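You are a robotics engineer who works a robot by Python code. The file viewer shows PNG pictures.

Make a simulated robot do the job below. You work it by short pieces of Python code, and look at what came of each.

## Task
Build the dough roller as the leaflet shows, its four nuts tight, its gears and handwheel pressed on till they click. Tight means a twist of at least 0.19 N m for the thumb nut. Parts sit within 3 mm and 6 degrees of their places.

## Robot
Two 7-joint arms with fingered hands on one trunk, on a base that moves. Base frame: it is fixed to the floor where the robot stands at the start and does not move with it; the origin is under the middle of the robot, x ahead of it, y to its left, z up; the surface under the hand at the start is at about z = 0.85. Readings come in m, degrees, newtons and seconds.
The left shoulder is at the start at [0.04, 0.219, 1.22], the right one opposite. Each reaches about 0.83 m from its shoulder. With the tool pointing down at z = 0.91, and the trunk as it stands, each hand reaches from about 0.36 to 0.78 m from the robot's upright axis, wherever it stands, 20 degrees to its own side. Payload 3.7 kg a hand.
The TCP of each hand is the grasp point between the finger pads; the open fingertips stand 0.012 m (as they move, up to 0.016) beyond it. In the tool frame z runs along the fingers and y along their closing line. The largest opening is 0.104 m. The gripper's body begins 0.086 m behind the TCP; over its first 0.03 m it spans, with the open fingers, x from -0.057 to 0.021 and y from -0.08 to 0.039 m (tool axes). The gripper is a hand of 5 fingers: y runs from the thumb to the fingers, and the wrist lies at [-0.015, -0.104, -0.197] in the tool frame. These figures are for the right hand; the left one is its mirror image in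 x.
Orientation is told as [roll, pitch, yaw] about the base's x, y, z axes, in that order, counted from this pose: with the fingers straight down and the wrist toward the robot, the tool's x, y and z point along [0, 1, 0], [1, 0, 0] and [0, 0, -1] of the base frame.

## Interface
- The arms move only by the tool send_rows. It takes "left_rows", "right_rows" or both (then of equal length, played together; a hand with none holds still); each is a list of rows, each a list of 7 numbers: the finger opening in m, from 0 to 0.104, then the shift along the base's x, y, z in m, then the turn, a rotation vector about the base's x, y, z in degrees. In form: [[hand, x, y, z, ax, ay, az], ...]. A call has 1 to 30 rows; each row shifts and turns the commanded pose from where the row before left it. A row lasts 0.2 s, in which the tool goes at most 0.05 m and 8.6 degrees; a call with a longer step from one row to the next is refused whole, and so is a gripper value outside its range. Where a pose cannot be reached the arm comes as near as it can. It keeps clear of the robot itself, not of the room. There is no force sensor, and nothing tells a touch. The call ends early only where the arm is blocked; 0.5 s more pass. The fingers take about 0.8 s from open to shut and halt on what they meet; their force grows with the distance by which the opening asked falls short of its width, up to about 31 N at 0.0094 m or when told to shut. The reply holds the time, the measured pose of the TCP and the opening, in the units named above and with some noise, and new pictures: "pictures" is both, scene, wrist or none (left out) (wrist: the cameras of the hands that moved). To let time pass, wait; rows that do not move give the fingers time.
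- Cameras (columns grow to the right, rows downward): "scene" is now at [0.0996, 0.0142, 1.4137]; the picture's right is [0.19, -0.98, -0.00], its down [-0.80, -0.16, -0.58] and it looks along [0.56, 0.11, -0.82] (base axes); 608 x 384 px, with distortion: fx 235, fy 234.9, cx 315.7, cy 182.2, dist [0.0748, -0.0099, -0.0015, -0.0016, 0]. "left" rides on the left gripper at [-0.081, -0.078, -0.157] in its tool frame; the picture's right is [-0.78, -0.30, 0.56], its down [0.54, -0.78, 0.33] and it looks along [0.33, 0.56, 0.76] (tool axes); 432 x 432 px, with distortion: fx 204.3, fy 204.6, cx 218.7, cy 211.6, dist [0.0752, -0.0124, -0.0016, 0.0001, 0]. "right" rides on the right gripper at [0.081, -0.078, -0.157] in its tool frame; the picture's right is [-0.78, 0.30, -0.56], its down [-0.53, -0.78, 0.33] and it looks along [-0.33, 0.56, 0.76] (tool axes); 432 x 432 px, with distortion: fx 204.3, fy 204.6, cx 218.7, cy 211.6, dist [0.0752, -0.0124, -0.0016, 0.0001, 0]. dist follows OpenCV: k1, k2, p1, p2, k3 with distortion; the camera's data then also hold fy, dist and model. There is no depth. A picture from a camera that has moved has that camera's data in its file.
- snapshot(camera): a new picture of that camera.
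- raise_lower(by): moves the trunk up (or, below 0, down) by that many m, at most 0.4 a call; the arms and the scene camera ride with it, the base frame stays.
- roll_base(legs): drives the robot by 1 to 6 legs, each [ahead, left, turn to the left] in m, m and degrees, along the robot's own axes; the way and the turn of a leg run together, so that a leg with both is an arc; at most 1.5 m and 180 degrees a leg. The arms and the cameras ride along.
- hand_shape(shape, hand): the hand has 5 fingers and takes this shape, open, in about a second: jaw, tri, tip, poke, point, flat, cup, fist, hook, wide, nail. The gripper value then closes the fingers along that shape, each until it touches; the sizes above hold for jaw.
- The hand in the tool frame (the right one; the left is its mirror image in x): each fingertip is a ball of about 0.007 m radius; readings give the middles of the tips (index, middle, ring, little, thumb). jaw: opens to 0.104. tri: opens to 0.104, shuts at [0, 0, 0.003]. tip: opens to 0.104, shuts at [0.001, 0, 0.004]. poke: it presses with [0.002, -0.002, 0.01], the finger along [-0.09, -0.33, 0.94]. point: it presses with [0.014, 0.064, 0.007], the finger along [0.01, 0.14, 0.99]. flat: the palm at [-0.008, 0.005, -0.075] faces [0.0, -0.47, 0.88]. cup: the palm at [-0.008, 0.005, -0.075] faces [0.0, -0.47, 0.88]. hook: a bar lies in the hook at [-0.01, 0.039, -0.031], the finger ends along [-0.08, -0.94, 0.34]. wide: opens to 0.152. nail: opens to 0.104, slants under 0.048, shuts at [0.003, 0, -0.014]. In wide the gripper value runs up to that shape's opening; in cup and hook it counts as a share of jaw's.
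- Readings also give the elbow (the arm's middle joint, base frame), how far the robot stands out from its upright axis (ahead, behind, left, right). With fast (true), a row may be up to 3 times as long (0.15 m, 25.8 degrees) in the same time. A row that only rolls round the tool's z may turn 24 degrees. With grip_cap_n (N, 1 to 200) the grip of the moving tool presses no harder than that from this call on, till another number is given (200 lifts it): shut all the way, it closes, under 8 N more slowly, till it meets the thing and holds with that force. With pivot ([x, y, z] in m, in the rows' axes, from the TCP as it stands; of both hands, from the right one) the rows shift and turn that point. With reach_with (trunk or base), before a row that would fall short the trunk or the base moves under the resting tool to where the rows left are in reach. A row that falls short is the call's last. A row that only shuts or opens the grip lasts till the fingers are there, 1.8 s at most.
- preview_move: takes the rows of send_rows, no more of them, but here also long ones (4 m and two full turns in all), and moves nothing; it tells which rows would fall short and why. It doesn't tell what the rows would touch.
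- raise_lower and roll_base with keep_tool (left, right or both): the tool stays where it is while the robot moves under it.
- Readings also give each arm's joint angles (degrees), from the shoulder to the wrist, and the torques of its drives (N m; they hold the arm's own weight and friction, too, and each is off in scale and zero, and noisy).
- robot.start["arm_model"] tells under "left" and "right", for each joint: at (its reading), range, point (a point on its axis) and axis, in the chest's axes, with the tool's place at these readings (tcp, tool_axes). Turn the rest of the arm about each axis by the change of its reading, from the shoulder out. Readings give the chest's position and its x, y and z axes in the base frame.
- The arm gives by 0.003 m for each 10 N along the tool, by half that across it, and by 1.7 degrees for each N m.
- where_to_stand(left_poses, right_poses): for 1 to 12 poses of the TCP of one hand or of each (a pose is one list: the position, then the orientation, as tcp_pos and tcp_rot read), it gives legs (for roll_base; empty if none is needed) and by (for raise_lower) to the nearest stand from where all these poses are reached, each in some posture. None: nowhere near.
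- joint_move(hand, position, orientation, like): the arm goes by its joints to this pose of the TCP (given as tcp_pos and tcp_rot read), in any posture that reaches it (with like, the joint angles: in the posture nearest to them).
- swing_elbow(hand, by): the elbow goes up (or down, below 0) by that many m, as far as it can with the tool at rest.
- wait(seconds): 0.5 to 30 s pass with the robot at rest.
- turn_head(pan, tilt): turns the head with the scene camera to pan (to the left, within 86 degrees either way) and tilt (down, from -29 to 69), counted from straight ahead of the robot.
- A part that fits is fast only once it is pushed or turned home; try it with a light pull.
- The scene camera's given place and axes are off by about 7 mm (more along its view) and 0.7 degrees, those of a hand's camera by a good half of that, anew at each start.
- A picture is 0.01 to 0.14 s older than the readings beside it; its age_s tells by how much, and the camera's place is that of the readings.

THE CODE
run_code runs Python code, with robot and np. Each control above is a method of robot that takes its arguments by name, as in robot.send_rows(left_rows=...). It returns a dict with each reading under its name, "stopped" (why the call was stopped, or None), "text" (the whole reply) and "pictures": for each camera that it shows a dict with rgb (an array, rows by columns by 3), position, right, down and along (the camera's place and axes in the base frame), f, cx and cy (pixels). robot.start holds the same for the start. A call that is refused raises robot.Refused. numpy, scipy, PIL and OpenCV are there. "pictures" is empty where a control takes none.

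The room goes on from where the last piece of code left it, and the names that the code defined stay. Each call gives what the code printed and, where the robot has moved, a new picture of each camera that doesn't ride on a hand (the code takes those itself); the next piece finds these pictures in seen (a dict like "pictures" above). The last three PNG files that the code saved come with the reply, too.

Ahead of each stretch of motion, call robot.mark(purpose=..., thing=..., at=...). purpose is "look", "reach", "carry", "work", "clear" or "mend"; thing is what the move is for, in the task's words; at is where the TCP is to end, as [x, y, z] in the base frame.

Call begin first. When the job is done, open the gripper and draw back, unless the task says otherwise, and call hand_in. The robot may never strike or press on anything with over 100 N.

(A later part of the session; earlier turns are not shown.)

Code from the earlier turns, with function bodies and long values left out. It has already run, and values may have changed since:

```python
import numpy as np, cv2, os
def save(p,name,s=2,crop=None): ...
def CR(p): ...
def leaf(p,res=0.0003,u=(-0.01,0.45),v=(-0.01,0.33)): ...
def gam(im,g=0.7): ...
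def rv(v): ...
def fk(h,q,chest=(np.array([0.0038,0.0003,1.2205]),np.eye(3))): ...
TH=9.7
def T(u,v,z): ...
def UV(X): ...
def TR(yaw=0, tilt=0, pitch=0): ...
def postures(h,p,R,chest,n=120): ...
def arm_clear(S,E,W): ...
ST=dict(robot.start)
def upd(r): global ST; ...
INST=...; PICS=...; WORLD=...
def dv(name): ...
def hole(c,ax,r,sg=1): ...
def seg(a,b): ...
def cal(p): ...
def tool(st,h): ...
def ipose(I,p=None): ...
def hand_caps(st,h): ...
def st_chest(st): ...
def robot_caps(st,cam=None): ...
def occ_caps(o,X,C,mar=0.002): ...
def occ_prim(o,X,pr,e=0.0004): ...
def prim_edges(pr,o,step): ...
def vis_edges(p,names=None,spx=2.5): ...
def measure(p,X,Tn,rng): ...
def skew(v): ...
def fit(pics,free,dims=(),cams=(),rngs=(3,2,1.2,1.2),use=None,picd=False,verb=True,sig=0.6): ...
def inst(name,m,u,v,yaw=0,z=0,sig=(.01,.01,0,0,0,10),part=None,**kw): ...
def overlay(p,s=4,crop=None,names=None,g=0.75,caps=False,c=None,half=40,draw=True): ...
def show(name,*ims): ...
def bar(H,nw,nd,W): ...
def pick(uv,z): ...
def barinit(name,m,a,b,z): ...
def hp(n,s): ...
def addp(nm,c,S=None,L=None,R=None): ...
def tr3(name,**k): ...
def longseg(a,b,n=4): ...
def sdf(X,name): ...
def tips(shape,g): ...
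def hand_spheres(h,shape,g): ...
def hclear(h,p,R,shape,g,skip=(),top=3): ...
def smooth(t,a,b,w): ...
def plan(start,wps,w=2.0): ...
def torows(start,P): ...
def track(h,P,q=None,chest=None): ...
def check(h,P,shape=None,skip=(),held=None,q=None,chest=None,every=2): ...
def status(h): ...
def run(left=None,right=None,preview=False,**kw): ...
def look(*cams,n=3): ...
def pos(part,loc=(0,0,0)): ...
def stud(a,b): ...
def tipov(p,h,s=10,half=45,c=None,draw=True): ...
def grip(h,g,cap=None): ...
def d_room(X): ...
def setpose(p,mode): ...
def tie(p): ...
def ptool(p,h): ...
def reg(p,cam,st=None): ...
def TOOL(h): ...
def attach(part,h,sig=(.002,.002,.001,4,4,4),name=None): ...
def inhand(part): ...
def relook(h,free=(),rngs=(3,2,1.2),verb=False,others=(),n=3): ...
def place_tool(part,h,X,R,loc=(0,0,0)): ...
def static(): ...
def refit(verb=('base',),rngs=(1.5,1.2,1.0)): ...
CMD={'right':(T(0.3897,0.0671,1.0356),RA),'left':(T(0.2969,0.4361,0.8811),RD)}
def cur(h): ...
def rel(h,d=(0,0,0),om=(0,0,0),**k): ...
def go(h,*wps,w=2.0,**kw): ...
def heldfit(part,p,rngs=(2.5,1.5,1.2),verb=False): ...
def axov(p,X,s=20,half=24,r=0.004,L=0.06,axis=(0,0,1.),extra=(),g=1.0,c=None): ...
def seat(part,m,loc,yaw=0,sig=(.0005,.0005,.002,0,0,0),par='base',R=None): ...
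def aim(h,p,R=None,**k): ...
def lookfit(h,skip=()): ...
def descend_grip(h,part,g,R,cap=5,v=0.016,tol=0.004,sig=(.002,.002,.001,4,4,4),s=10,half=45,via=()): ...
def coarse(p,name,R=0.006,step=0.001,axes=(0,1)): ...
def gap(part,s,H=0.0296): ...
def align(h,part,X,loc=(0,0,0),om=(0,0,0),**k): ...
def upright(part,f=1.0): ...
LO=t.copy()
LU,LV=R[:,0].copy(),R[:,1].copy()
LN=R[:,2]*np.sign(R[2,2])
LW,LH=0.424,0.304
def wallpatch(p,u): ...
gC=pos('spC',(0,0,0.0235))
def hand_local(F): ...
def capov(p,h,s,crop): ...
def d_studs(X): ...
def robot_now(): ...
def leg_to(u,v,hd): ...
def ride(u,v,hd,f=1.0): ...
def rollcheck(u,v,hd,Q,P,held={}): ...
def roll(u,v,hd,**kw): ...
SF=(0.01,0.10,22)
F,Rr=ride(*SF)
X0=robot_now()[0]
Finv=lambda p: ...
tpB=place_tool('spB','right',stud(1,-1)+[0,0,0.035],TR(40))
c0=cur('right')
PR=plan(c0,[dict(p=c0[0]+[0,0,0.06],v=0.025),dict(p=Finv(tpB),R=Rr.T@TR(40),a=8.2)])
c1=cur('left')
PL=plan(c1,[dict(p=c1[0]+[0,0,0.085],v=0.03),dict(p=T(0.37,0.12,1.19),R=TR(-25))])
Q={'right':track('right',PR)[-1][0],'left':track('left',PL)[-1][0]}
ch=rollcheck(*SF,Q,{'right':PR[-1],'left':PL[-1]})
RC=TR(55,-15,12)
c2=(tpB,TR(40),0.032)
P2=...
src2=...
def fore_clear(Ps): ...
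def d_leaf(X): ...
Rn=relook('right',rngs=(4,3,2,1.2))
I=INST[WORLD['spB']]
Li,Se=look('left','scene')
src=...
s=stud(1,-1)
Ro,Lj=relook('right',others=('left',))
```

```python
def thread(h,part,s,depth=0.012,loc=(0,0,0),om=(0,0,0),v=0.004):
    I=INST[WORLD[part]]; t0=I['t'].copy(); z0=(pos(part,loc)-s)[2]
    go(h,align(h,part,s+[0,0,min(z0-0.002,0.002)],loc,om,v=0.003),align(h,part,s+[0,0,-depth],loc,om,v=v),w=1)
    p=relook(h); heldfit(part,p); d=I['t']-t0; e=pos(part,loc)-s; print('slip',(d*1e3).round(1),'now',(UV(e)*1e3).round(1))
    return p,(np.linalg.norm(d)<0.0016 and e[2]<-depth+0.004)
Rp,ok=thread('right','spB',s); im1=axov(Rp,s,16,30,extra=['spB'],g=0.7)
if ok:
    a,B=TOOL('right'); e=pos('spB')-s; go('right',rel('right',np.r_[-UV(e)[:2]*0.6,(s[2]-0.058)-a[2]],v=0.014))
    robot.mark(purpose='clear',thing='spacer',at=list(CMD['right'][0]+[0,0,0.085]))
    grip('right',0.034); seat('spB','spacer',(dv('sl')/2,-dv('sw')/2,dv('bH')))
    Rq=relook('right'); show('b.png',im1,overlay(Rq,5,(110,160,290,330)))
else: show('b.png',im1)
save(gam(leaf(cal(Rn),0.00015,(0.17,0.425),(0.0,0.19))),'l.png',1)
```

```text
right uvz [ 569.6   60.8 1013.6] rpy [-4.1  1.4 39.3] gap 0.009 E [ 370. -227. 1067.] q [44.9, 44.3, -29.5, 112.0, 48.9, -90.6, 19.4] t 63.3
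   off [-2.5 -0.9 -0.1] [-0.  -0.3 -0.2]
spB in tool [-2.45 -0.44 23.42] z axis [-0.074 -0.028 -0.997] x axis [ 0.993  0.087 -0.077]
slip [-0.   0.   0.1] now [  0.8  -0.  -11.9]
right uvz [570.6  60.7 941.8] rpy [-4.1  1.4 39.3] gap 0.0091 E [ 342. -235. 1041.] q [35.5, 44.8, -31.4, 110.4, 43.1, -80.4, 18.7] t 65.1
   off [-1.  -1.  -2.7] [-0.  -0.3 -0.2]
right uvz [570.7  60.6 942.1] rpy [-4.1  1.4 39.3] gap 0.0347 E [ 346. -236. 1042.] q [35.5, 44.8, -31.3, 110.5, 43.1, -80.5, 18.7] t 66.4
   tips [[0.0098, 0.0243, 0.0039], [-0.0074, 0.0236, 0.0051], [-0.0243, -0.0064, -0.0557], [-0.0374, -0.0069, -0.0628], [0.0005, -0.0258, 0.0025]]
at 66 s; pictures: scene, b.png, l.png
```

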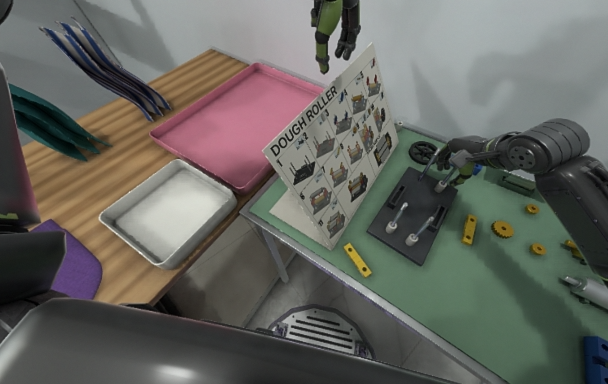

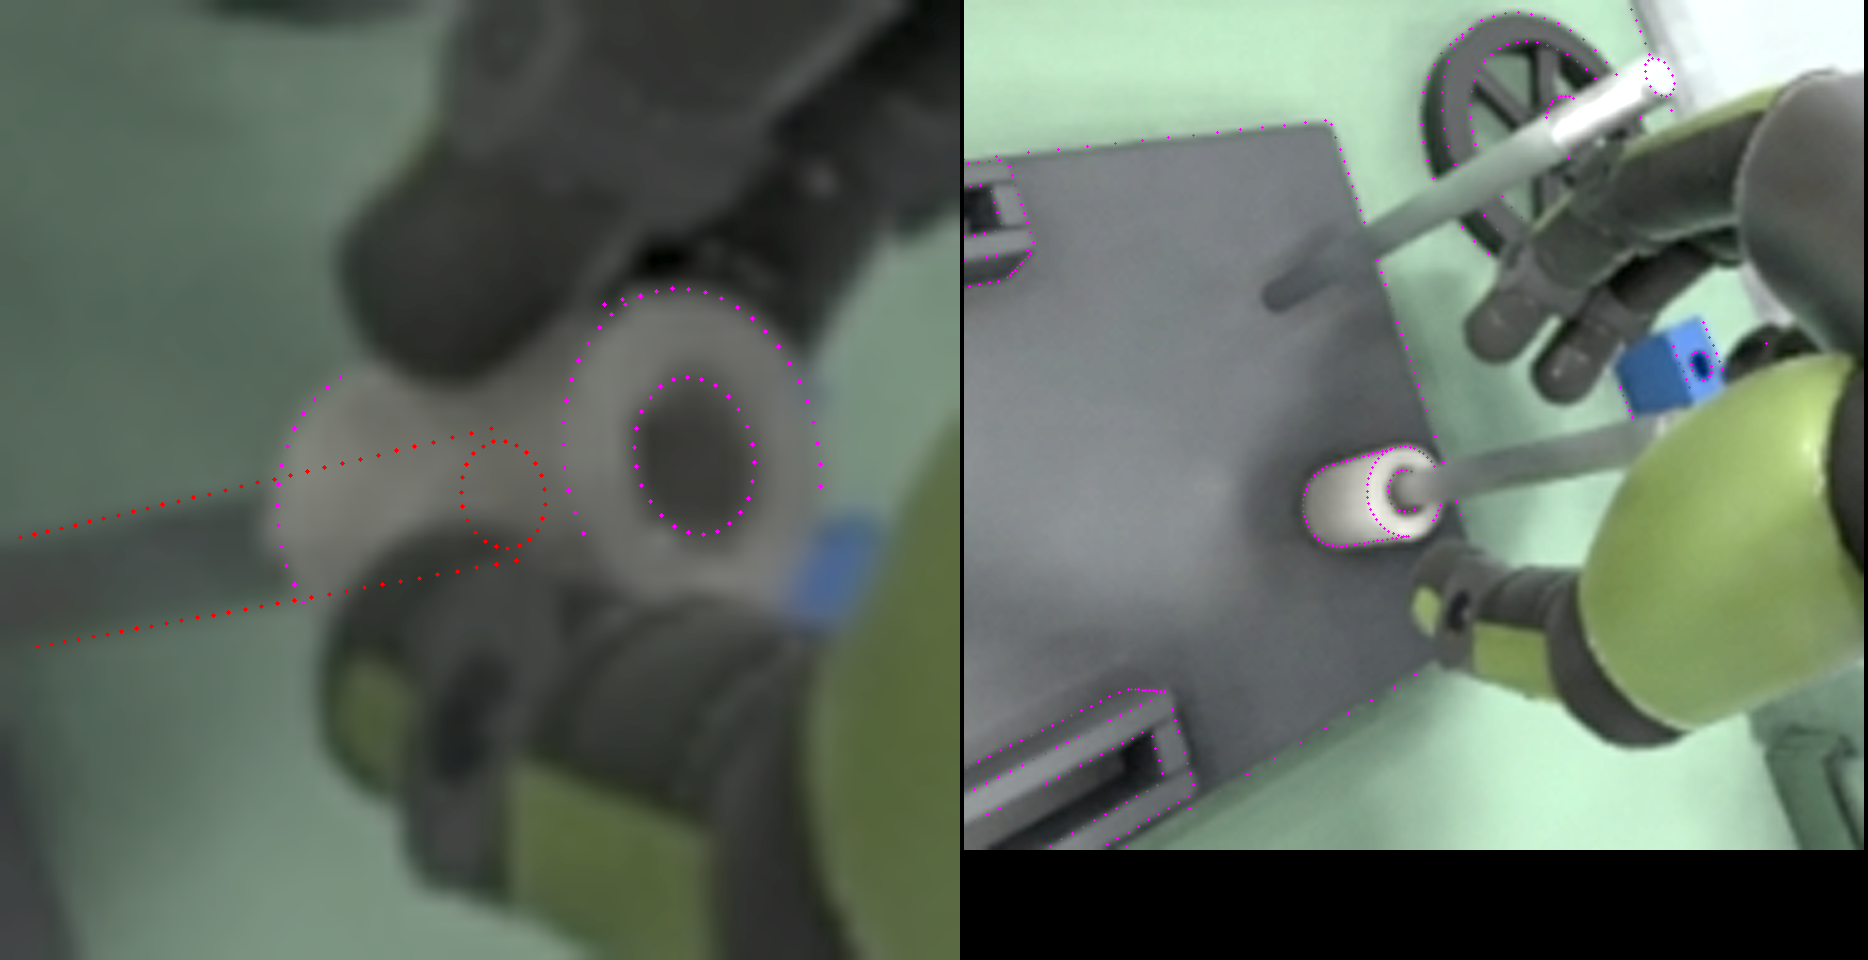

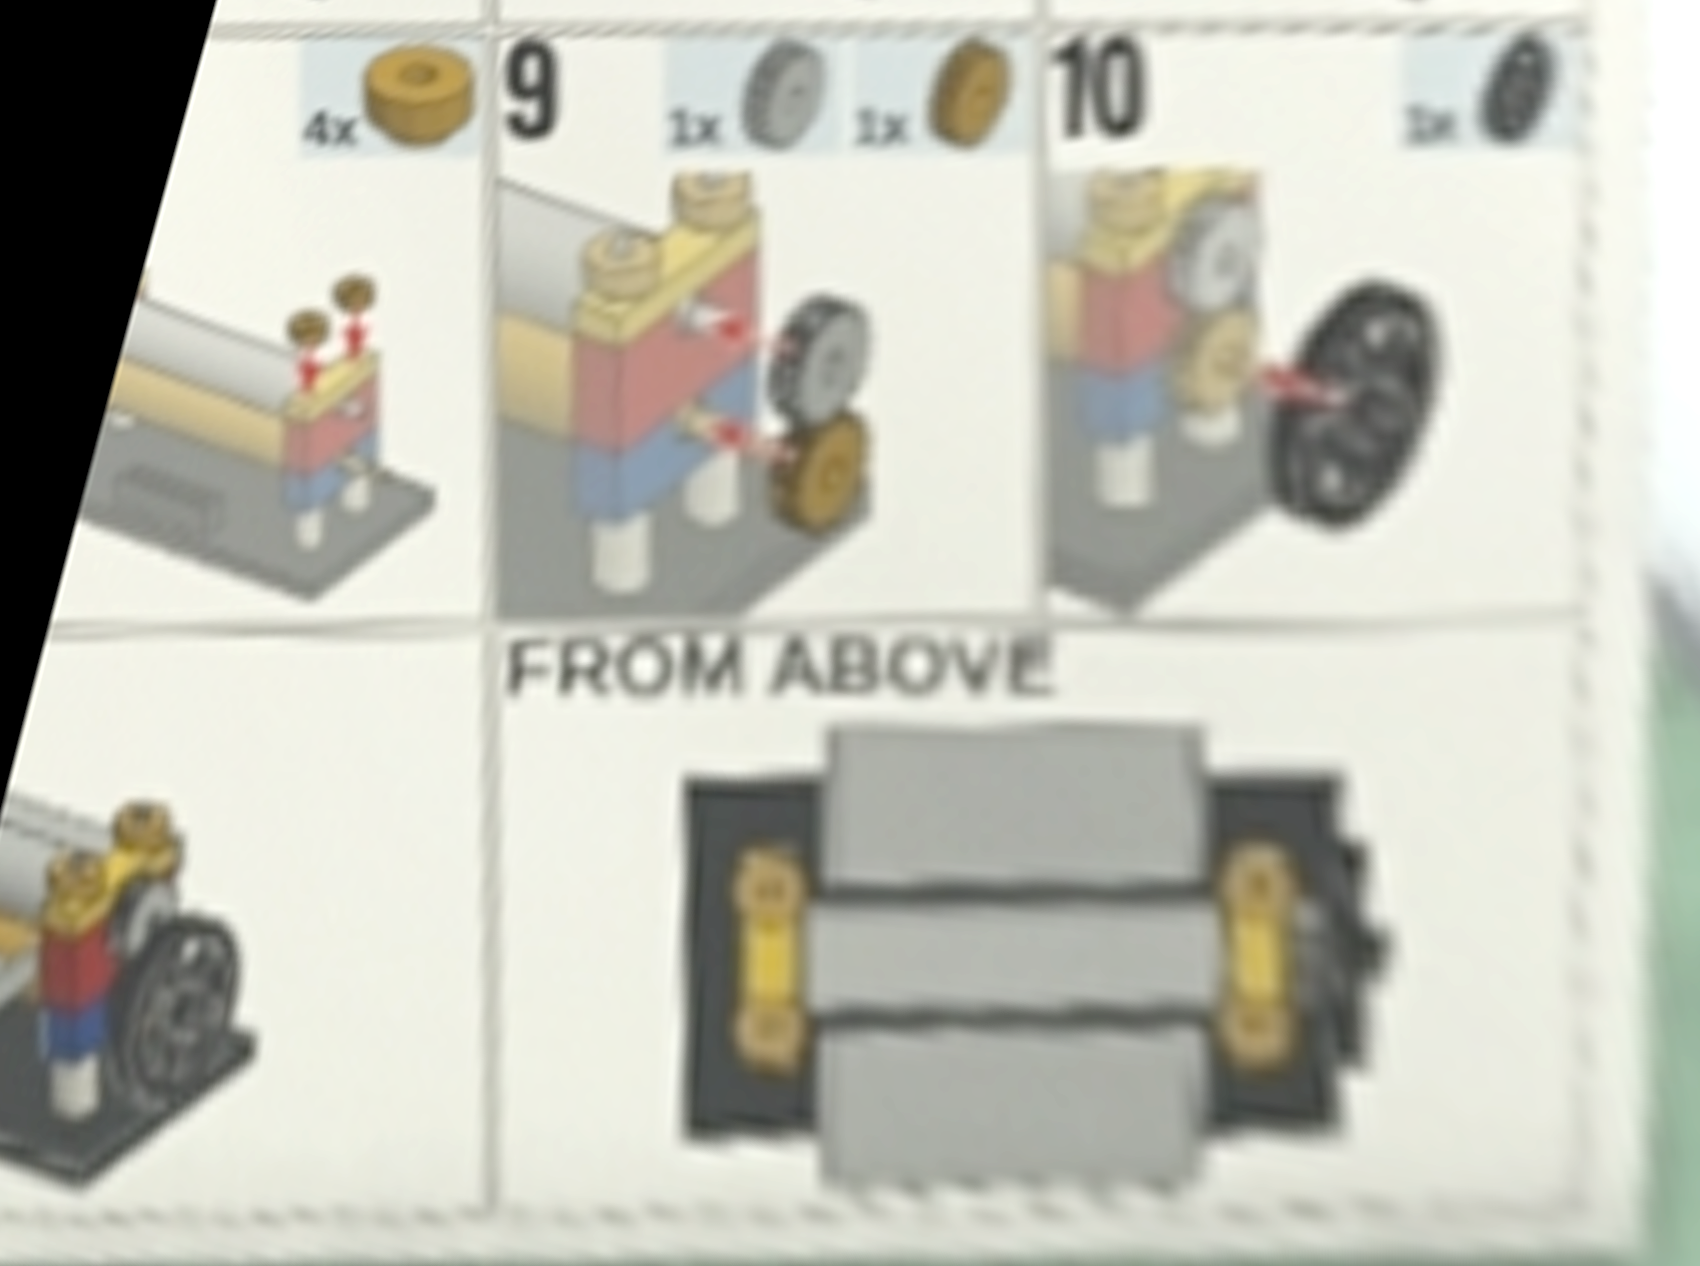

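```python
def swung(h,by,p=None,R=None,q=None,chest=None):
    chest=chest or st_chest(ST); q=np.array(ST[h+'_joint angles'] if q is None else q,float); p0,R0_,Ps,_=fk(h,q,chest); p=p0 if p is None else p; R=R0_ if R is None else R
    Q,E,S,W=postures(h,p,R,chest,360); k=np.abs(Q-q).max(1)<75; i=np.argmin(np.abs(E[:,2]-Ps[3][2]-by)+10*(~k)+0.0003*np.abs(Q-q).max(1)); return Q[i]
gC=pos('spC',(0,0,0.0245))
for o in [(55,-15,12),(55,-15,15),(60,-17,12),(60,-15,18),(50,-15,10)]:
    R=TR(*o); print(o,hclear('right',gC-0.002*R[:,1],R,'tri',0.034,skip=('spC',),top=4))
RC=TR(58,-16,14); gC2=gC-0.002*RC[:,1]; c0=cur('right')
P2=plan(c0,[dict(p=c0[0]+[0,0,0.09],v=0.03),dict(p=gC2+T(-0.045,-0.04,0.135),R=RC),dict(p=gC2+T(-0.006,-0.006,0.036),v=0.03)])
P3=plan(P2[-1],[dict(p=gC2,v=0.012)])
for by in (0.0,0.10,0.16):
    q=swung('right',by); print('by',by,q.round(0)); check('right',P2+P3,q=q,skip=('spC','table'),every=4)
```

```text
(55, -15, 12) [(7.1, 'wallB', 'mid1'), (9.5, 'table', 'thb2'), (13.1, 'leaflet', 'palm1'), (43.8, 'wheel', 'thb2')]
(55, -15, 15) [(8.2, 'table', 'thb2'), (8.2, 'wallB', 'mid1'), (13.5, 'leaflet', 'palm1'), (37.3, 'base', 'wrist')]
(60, -17, 12) [(8.7, 'wallB', 'lit1'), (9.5, 'table', 'thb2'), (10.6, 'leaflet', 'palm1'), (43.3, 'wheel', 'thb2')]
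(60, -15, 18) [(6.9, 'table', 'thb2'), (9.8, 'wallB', 'lit1'), (15.6, 'leaflet', 'ix1'), (33.7, 'base', 'wrist')]
(50, -15, 10) [(3.9, 'wallB', 'mid1'), (10.4, 'table', 'thb2'), (13.4, 'leaflet', 'palm1'), (45.2, 'wheel', 'thb2')]
by 0.0 [ 36.  45. -31. 110.  43. -80.  19.]
0 [572.  62. 951.] g34 E [ 350. -232. 1043.] q [ 37.  44. -32. 109.  44. -82.  18.] arm [294. 220. 247. 122. 137.] [(5.6, 'base', 'thb0'), (42.3, 'spB', 'mid2')] 
4 [ 595.   85. 1031.] g34 E [ 386. -201. 1072.] q [ 50.  40. -32. 106.  48. -88.  15.] arm [317. 251. 232. 151. 175.] [(19.5, 'base', 'thb2'), (120.4, 'spB', 'thb2')] 
8 [ 698.  190. 1013.] g34 E [ 408. -118. 1073.] q [ 57.  26. -39.  79.  41. -62.  -8.] arm [229. 334. 156. 153. 104.] [(59.5, 'wallB', 'mid1'), (72.6, 'leaflet', 'ix2')] 
12 [741. 229. 925.] g34 E [ 403.  -62. 1065.] q [ 57.  16. -42.  54.  42. -44. -19.] arm [151. 361. 114. 145.  32.] [(18.1, 'wallB', 'mid1'), (25.0, 'leaflet', 'ix1')] 
16 [747. 234. 900.] g34 E [ 401.  -49. 1064.] q [ 58.  14. -42.  47.  44. -40. -23.] arm [134. 361. 109. 144.  17.] [(12.7, 'wallB', 'mid1'), (19.0, 'leaflet', 'ix1')] 
19 [750. 237. 882.] g34 E [ 399.  -39. 1064.] q [ 58.  12. -42.  42.  45. -36. -26.] arm [123. 361. 106. 142.   4.] [(9.7, 'wallB', 'mid1'), (12.4, 'leaflet', 'palm1')] 
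by 0.1 [ 62.  59. -69. 110.  52. -63.  35.]
0 [572.  62. 951.] g34 E [ 378. -271. 1143.] q [ 63.  58. -69. 109.  54. -64.  34.] arm [294. 181. 247. 222. 137.] [(5.6, 'base', 'thb0'), (42.3, 'spB', 'mid2')] 
4 [ 595.   85. 1031.] g34 E [ 397. -249. 1166.] q [ 72.  54. -66. 106.  60. -71.  28.] arm [317. 203. 232. 246. 195.] [(19.5, 'base', 'thb2'), (120.4, 'spB', 'thb2')] 
8 [ 698.  190. 1013.] g34 E [ 429. -156. 1145.] q [ 72.  36. -69.  79.  54. -49.   7.] arm [229. 296. 155. 224. 126.] [(59.5, 'wallB', 'mid1'), (72.6, 'leaflet', 'ix2')] 
12 [741. 229. 925.] g34 E [ 427.  -87. 1114.] q [ 68.  23. -71.  54.  57. -34.  -5.] arm [151. 361. 114. 184.  46.] [(18.1, 'wallB', 'mid1'), (25.0, 'leaflet', 'ix1')] 
16 [747. 234. 900.] g34 E [ 423.  -70. 1106.] q [ 67.  20. -71.  47.  59. -30. -10.] arm [134. 361. 109. 160.  28.] [(12.7, 'wallB', 'mid1'), (19.0, 'leaflet', 'ix1')] 
19 [750. 237. 882.] g34 E [ 420.  -57. 1100.] q [ 66.  17. -71.  42.  62. -28. -14.] arm [123. 361. 106. 142.  14.] [(9.7, 'wallB', 'mid1'), (12.4, 'leaflet', 'palm1')] 
by 0.16 [ 84.  60. -97. 110.  56. -54.  43.]
0 [572.  62. 951.] g34 E [ 388. -271. 1201.] q [ 85.  59. -96. 109.  58. -54.  41.] arm [294. 181. 247. 249. 137.] [(5.6, 'base', 'thb0'), (42.3, 'spB', 'mid2')] 
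4 [ 595.   85. 1031.] g34 E [ 398. -256. 1228.] q [ 93.  56. -92. 106.  66. -59.  34.] arm [317. 196. 232. 302. 195.] [(19.5, 'base', 'thb2'), (120.4, 'spB', 'thb2')] 
8 [ 698.  190. 1013.] g34 E [ 436. -161. 1205.] q [ 87.  38. -93.  79.  61. -38.  17.] arm [229. 291. 155. 275. 136.] [(59.5, 'wallB', 'mid1'), (72.6, 'leaflet', 'ix2')] 
12 [741. 229. 925.] g34 E [ 439.  -88. 1158.] q [ 78.  24. -95.  54.  67. -25.   5.] arm [151. 361. 114. 184.  55.] [(18.1, 'wallB', 'mid1'), (25.0, 'leaflet', 'ix1')] 
16 [747. 234. 900.] g34 E [ 435.  -70. 1144.] q [ 76.  21. -95.  47.  71. -22.  -1.] arm [134. 361. 109. 160.  34.] [(12.7, 'wallB', 'mid1'), (19.0, 'leaflet', 'ix1')] 
19 [750. 237. 882.] g34 E [ 431.  -57. 1133.] q [ 74.  18. -94.  42.  75. -20.  -7.] arm [123. 361. 106. 142.  19.] [(9.7, 'wallB', 'mid1'), (12.4, 'leaflet', 'palm1')]
at 66 s; pictures: none, as the robot has not moved
```

```python
robot.mark(purpose='reach',thing='spacer',at=list(gC2))
upd(robot.swing_elbow(hand='right',by=0.14)); status('right')
run(right=P2)
Rr_,Lk,Sf=relook('right',others=('left','scene'))
refit(('spC',))
print('err',(UV(TOOL('right')[0]-CMD['right'][0])*1e3).round(1))
show('a.png',overlay(Rr_,3)); show('b.png',capov(Lk,'right',6,(220,80,380,200)),capov(Sf,'right',8,(370,70,480,170)))
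```

```text
right uvz [569.5  59.4 943.1] rpy [-4.1  1.5 39.4] gap 0.0347 E [ 381. -274. 1177.] q [75.1, 60.2, -85.7, 110.4, 54.7, -57.6, 39.7] t 68.1
right uvz [741.1 230.2 919. ] rpy [-16.1 -14.2  57.7] gap 0.0347 E [ 431.  -93. 1135.] q [73.5, 24.7, -84.5, 55.5, 59.7, -28.5, 3.4] t 72.0
   off [-2.5 -0.8  0.5] [ 0.1 -0.2 -0.3]
dims zt=856.8(1.5) blueH=27.6(0.1) nw=13.2(0.1) nd=12.0(3.0) barW=17.7(0.0) barL=79.7(0.1) sw=52.0(0.1) rh=4.6(0.0) redH=40.8(0.1) capH=11.5(0.1) capW=18.0(0.0) spR=9.5(0.0) spH=29.4(0.1) spr=4.4(0.1) nutR=12.4(0.0) nutH=14.5(0.1) nutr=4.0(0.1) gearR=20.0(3.0) gearH=11.8(0.2) gearr=4.4(0.1) bL=248.4(0.2) bW=139.0(0.1) bH=12.8(0.1) sl=184.1(0.2) sH=144.3(0.1) rR=19.4(0.1) rL=160.0(0.2) aR=5.6(0.1) aS=21.8(0.1) aL=22.7(1.9) gR=4.1(0.1) gL=17.9(2.3) wR=4.5(0.5) wL=17.9(2.3) gLs=15.8(1.9) tL=143.9(0.2) tW=60.6(2.9) tT=1.0(0.3) lH=11.7(0.2) lT=3.7(0.1) tabL=60.0(3.0) tabT=4.0(3.0) tabH=60.0(3.0) whR=43.9(0.1) whH=11.5(0.1) whr=33.8(0.1) hubR=11.0(0.1) hubH=8.7(0.1) hubr=3.3(0.1) kY=52.0(0.0) kL=71.2(0.1) kW=18.3(0.1) kH=35.1(0.1) kl=62.4(0.2) kw=9.5(0.1) tipR=3.0(0.0) mU=518.4(0.3) mV=969.6(8.9) lfT=4.0(3.0) lfW=428.0(10.0) lfH=300.0(10.0)
scene [ 3.1 -1.4  1. ] [-0.53  0.08 -0.  ] sd [0.4 0.9 1.3] [0.03 0.03 0.03]
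left [ 2.2 -1.8  1.4] [-0.2   0.02 -0.19] sd [0.8 0.6 1.2] [0.03 0.03 0.03]
right [-3.1  0.   0.1] [ 0.24  0.26 -0.04] sd [0.9 0.5 1.2] [0.03 0.02 0.03]
spC uvz [750.5 238.3 856.8] rpy [-0.  0. -0.] sd [0.49 0.42 0.  ] [0. 0. 0.] n 722 mad 0.17
err [-2.2 -0.4 -0.2]
at 72 s; pictures: scene, a.png, b.png
```

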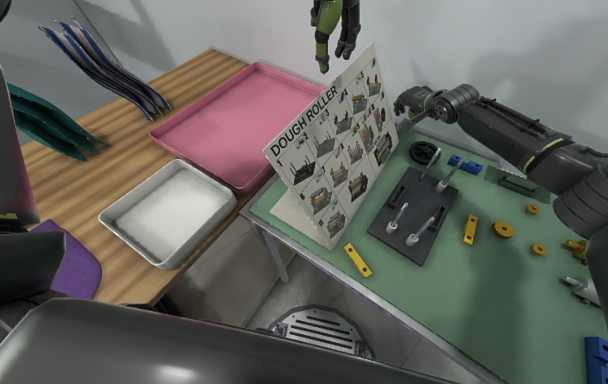

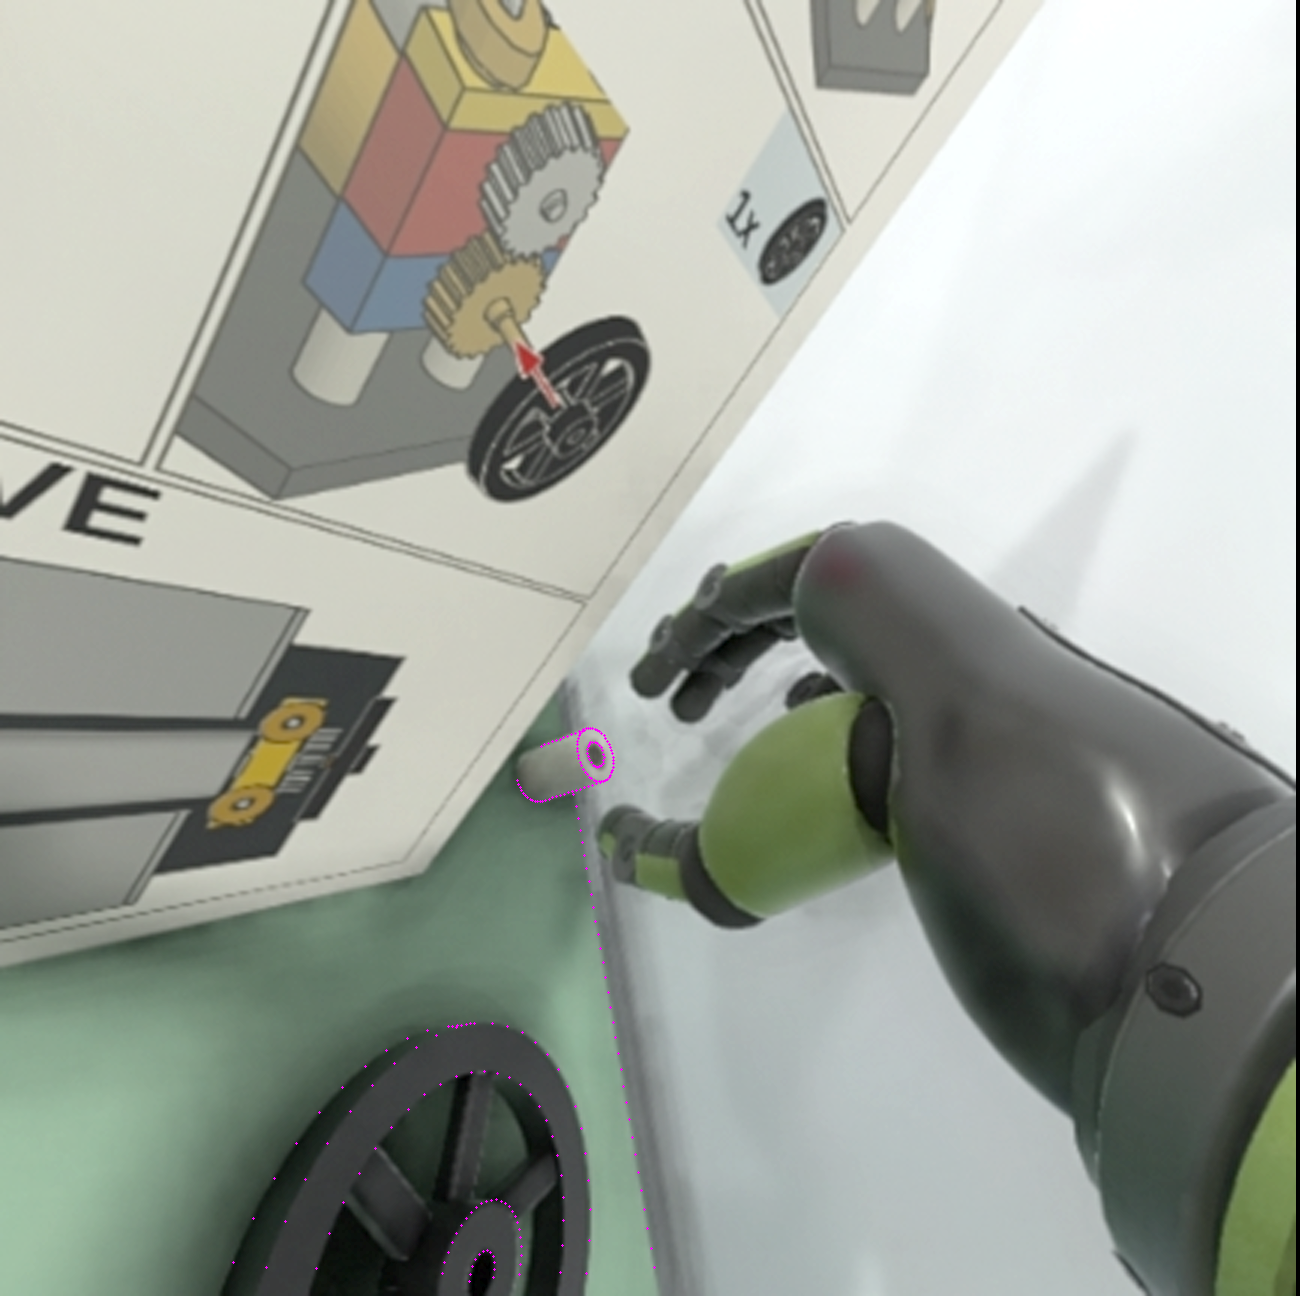

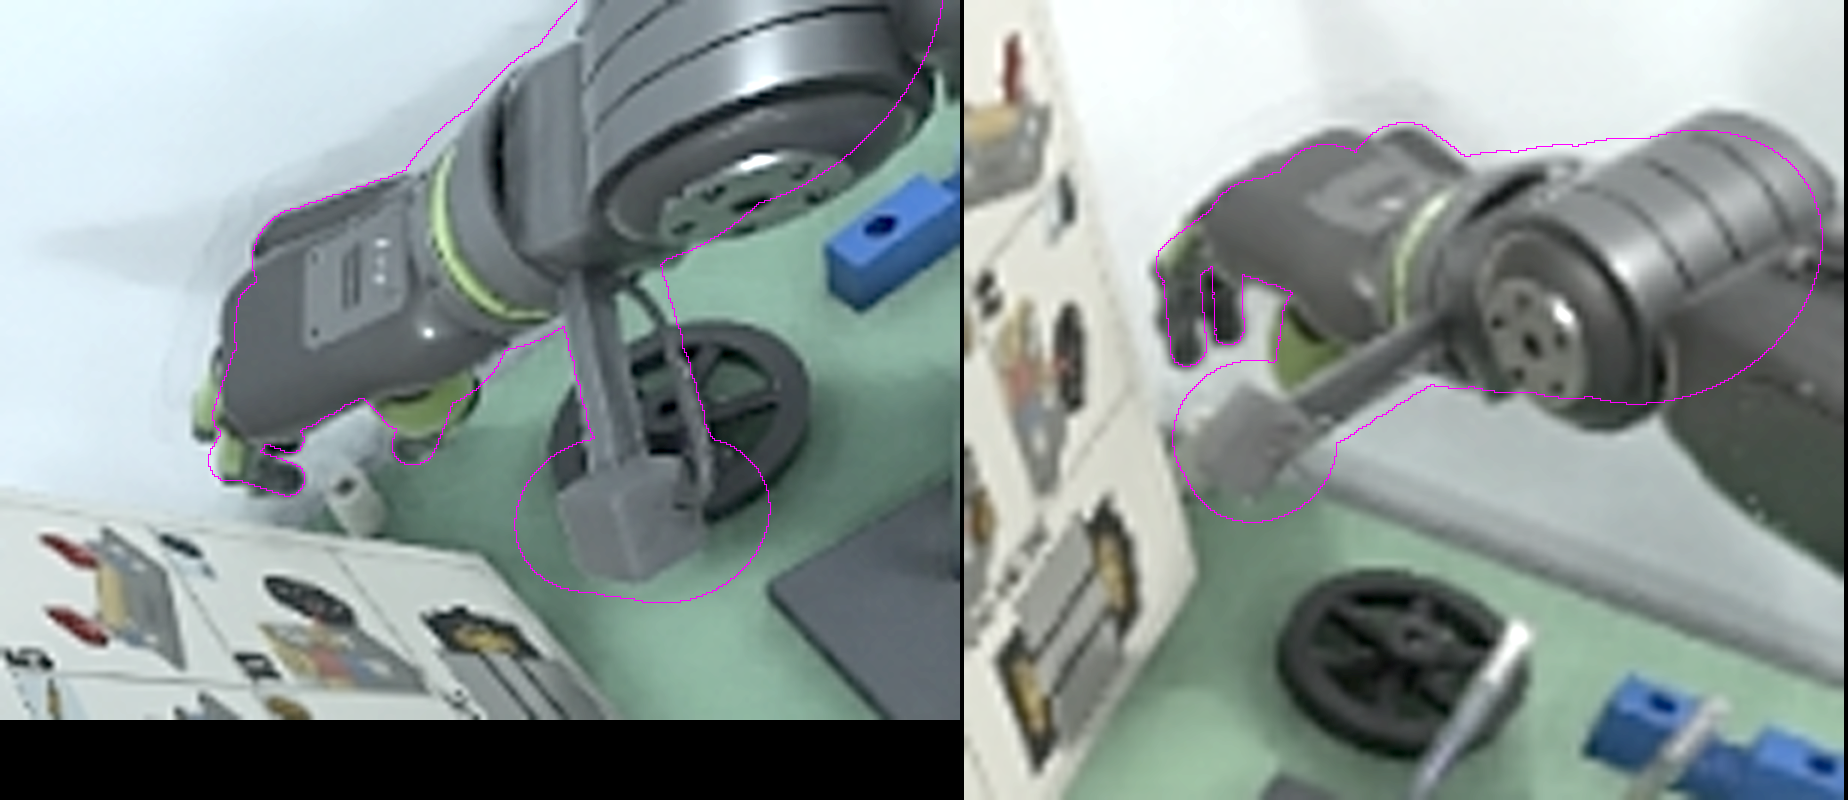

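```python
src2=open('movelib.py').read().replace("(0.060-0.02*s)).min()","(0.060-0.02*s+0.012*(s>0.92))).min()"); open('movelib.py','w').write(src2); exec(src2)
gC2=pos('spC',(0,0,0.0192))-RC@np.array([0.0005,0.0012,0.0035]); print(UV(gC2),hclear('right',gC2,RC,'tri',0.034,skip=('spC',),top=4))
P3=plan(cur('right'),[aim('right',gC2,RC,v=0.012)]); check('right',P3,skip=('spC','table'))
a,B=TOOL('right'); via=[aim('right',gC2+[0,0,0.02]+T(-0.001,-0.001,0),RC,v=0.012)]
Rs=descend_grip('right','spC',gC2,RC,v=0.011,via=via,sig=(.002,.002,.0015,8,8,8))
save(gam(leaf(cal(Rr_),0.00009,(0.30,0.425),(0.0,0.18))),'l.png',0.7)
```

```text
[0.749  0.2368 0.8791] [(6.9, 'table', 'thb2'), (10.2, 'wallB', 'mid1'), (10.8, 'leaflet', 'palm1'), (40.0, 'base', 'wrist')]
0 [744. 231. 916.] g34 E [ 434.  -83. 1135.] q [ 73.  23. -85.  52.  64. -28.  -1.] arm [145. 363. 111. 177.  37.] [(15.2, 'wallB', 'mid1'), (23.3, 'leaflet', 'ix1')] 
2 [747. 234. 899.] g34 E [ 432.  -72. 1127.] q [ 72.  21. -85.  48.  66. -25.  -4.] arm [133. 363. 108. 160.  24.] [(11.9, 'wallB', 'mid1'), (19.1, 'leaflet', 'ix1')] 
4 [751. 237. 882.] g34 E [ 428.  -58. 1119.] q [ 71.  18. -84.  42.  70. -23.  -9.] arm [122. 363. 105. 142.  13.] [(8.5, 'wallB', 'mid1'), (12.9, 'leaflet', 'palm1')] 
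5 [751. 237. 879.] g34 E [ 427.  -56. 1117.] q [ 71.  18. -84.  42.  70. -23. -10.] arm [121. 363. 104. 140.  12.] [(8.1, 'wallB', 'mid1'), (12.1, 'leaflet', 'palm1')] 
right uvz [749.2 235.4 880.7] rpy [-16.1 -14.2  57.7] gap 0.0347 E [ 428.  -65. 1118.] q [70.2, 19.6, -84.1, 45.4, 64.6, -23.5, -4.4] t 73.7
   off [-2.  -1.8  1.5] [ 0.1 -0.2 -0.3]
goal in tool [0.1 0.2 0.1]
right uvz [749.1 235.5 880.7] rpy [-16.1 -14.2  57.7] gap 0.0107 E [ 428.  -65. 1118.] q [70.2, 19.6, -84.1, 45.4, 64.6, -23.5, -4.4] t 75.4
   tips [[0.0088, 0.0121, 0.0038], [-0.0083, 0.0096, 0.0042], [-0.025, -0.0078, -0.0593], [-0.0372, -0.0073, -0.0651], [-0.0007, -0.014, 0.0035]]
spC in tool [ 5.78 -3.25 21.6 ] z axis [-0.27   0.243 -0.932] x axis [-0.775  0.519  0.361]
spC in tool [ 5.34 -1.92 20.63] z axis [-0.192  0.152 -0.97 ] x axis [-0.803  0.543  0.244]
at 75 s; pictures: scene, r.png, l.png
```

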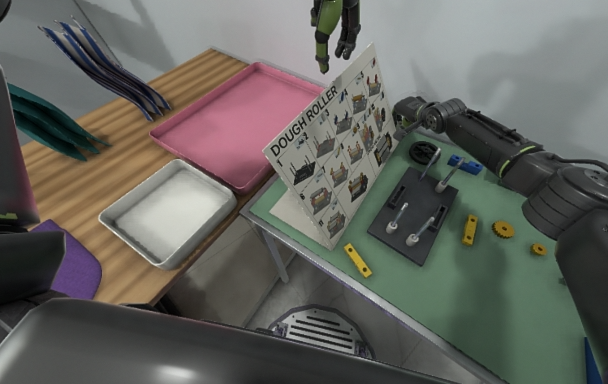

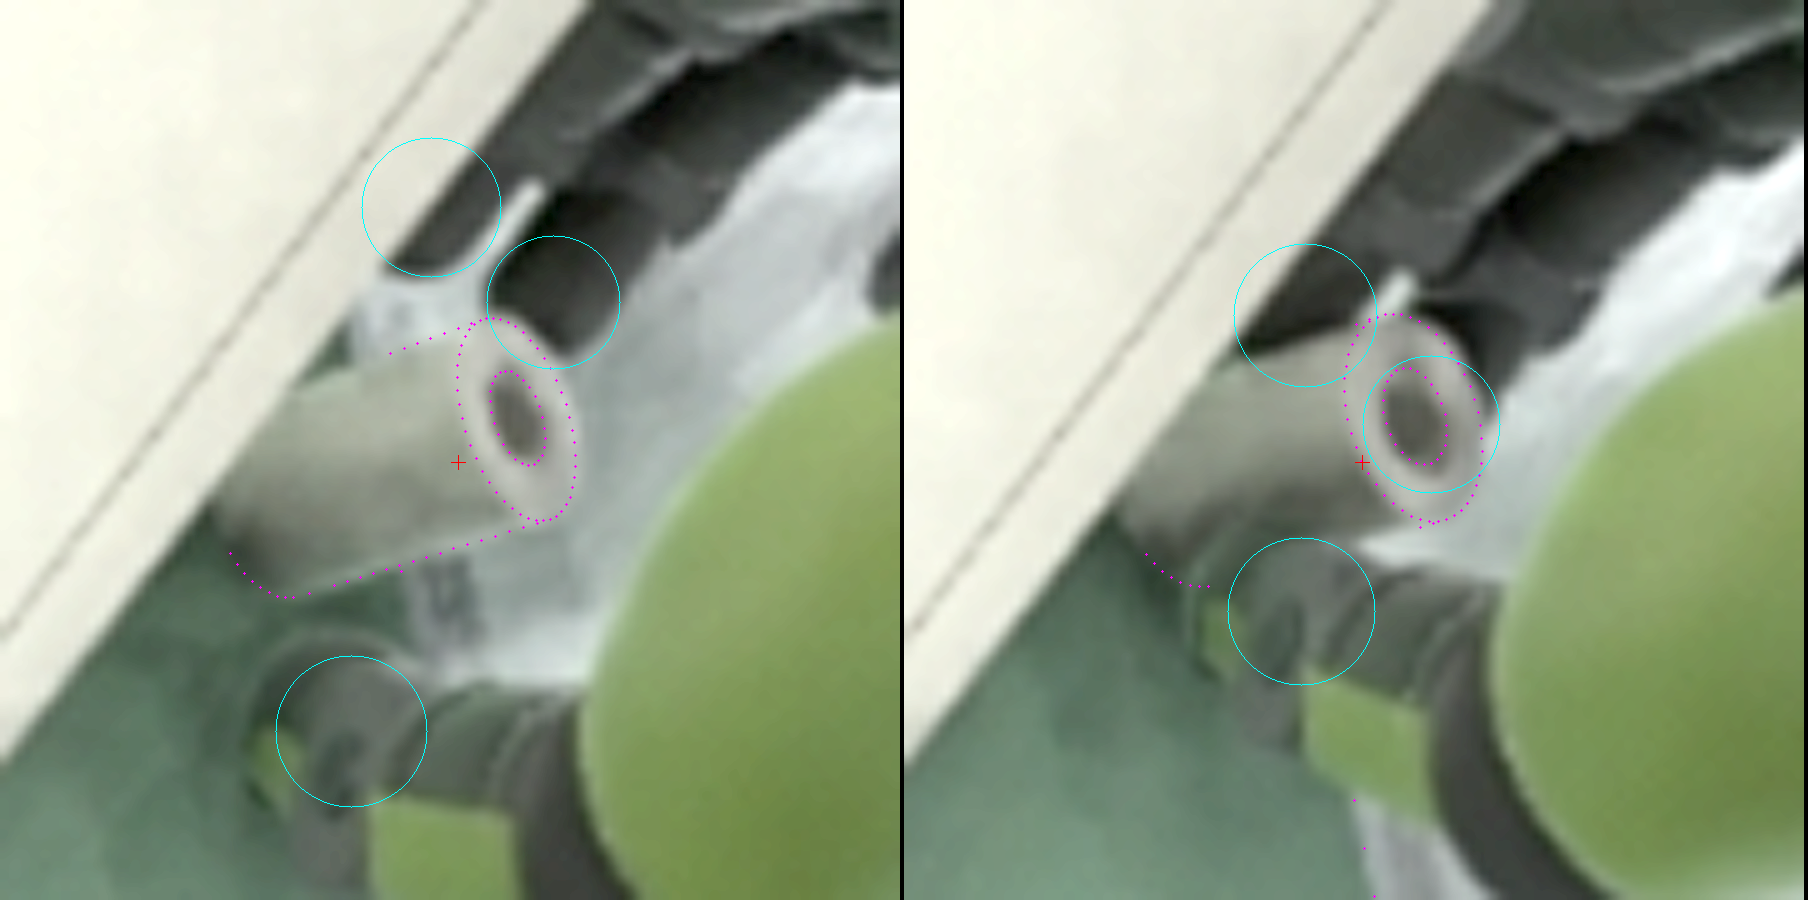

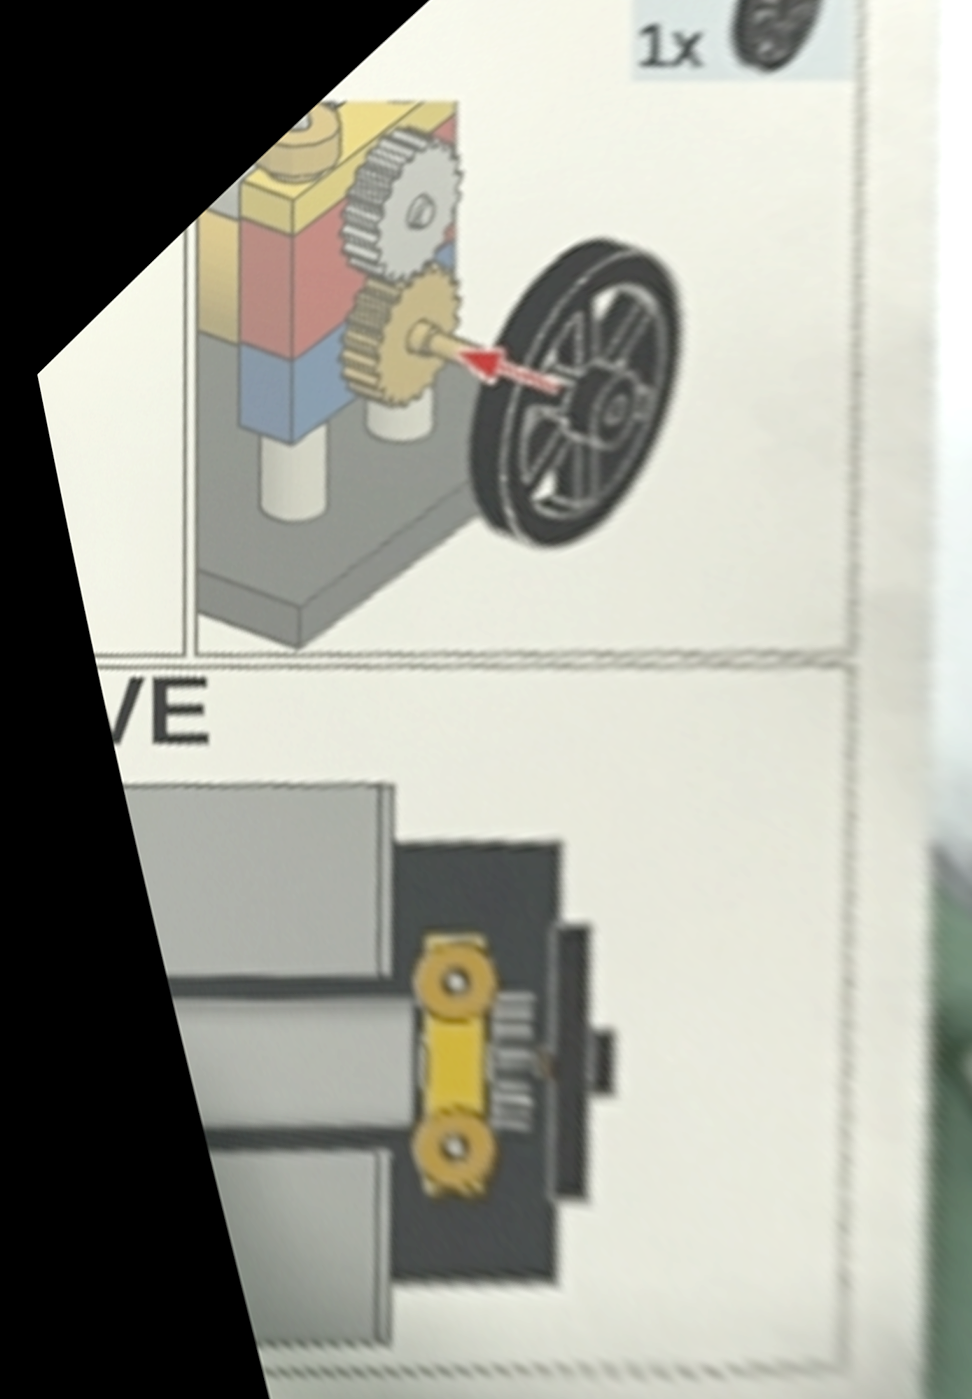

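```python
I=INST[WORLD['spC']]; I['t']=I['t0'].copy(); I['R']=I['R0'].copy()
s=stud(1,1); tp=place_tool('spC','right',s+[0,0,0.016],RC); c0=cur('right')
P=plan(c0,[dict(p=c0[0]+T(-0.006,-0.006,0.04),v=0.02),dict(p=c0[0]+T(-0.05,-0.045,0.15)),dict(p=tp+[0,0,0.022]),dict(p=tp,v=0.015)])
check('right',P,held=0.015,skip=('table',),every=2)
robot.mark(purpose='carry',thing='spacer',at=list(tp-[0,0,0.075]))
run(right=P)
Rt,Ll=relook('right',others=('left',)); print(coarse(Rt,WORLD['spC'],0.003)); heldfit('spC',[Ll,Rt],(3,2,1.5,1.2)); gap('spC',s)
show('b.png',axov(Rt,s+[0,0,0.012],14,34,extra=['spC'],g=0.7),axov(Ll,s+[0,0,0.012],14,34,extra=['spC'],g=0.7))
```

```text
0 [751. 237. 884.] g0 E [ 428.  -60. 1119.] q [ 71.  19. -84.  43.  69. -24.  -9.] arm [124. 363. 105. 145.  14.] [(8.8, 'wallB', 'lit1'), (13.8, 'leaflet', 'palm1')] 
2 [744. 230. 919.] g0 E [ 435.  -86. 1136.] q [ 74.  24. -84.  53.  63. -28.  -1.] arm [147. 363. 112. 180.  39.] [(15.7, 'wallB', 'lit1'), (24.4, 'leaflet', 'ix1')] 
4 [720. 209. 982.] g0 E [ 438. -134. 1165.] q [ 78.  33. -84.  70.  59. -37.   9.] arm [197. 318. 135. 243.  94.] [(39.1, 'wallB', 'lit1'), (48.1, 'leaflet', 'ix2')] 
6 [ 682.  179. 1033.] g0 E [ 430. -183. 1187.] q [ 82.  42. -82.  87.  57. -45.  15.] arm [249. 269. 174. 268. 141.] [(77.8, 'wallB', 'lit1'), (94.7, 'base', 'thb1')] 
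8 [ 620.  138. 1050.] g0 E [ 406. -241. 1195.] q [ 82.  54. -81. 106.  53. -50.  23.] arm [294. 211. 236. 276. 170.] [(49.5, 'base', 'thb2'), (139.8, 'wallB', 'lit1')] 
10 [ 576.  109. 1052.] g0 E [ 383. -277. 1197.] q [ 82.  61. -81. 118.  51. -53.  28.] arm [320. 175. 279. 278. 183.] [(39.6, 'base', 'thb2'), (142.5, 'spB', 'thb2')] 
12 [ 574.  108. 1040.] g0 E [ 382. -279. 1192.] q [ 80.  61. -81. 118.  49. -51.  29.] arm [315. 173. 281. 273. 171.] [(28.2, 'base', 'thb2'), (129.9, 'spB', 'thb2')] 
right uvz [ 573.4  107.1 1039.5] rpy [-16. -14.  58.] gap 0.0097 E [ 380. -280. 1195.] q [81.5, 61.7, -82.2, 119.1, 49.2, -51.6, 29.6] t 78.9
   off [-0.9 -1.  -0. ] [ 0. -0. -0.]
(np.float64(0.036944087591829246), array([0.001, 0.   , 0.   ]))
spC in tool [ 4.5  -1.38 20.89] z axis [-0.136  0.119 -0.984] x axis [-0.814  0.552  0.179]
bottom - stud [ 1.    0.32 17.83] top [-4.48 -0.47 46.91]
at 79 s; pictures: scene, b.png
```

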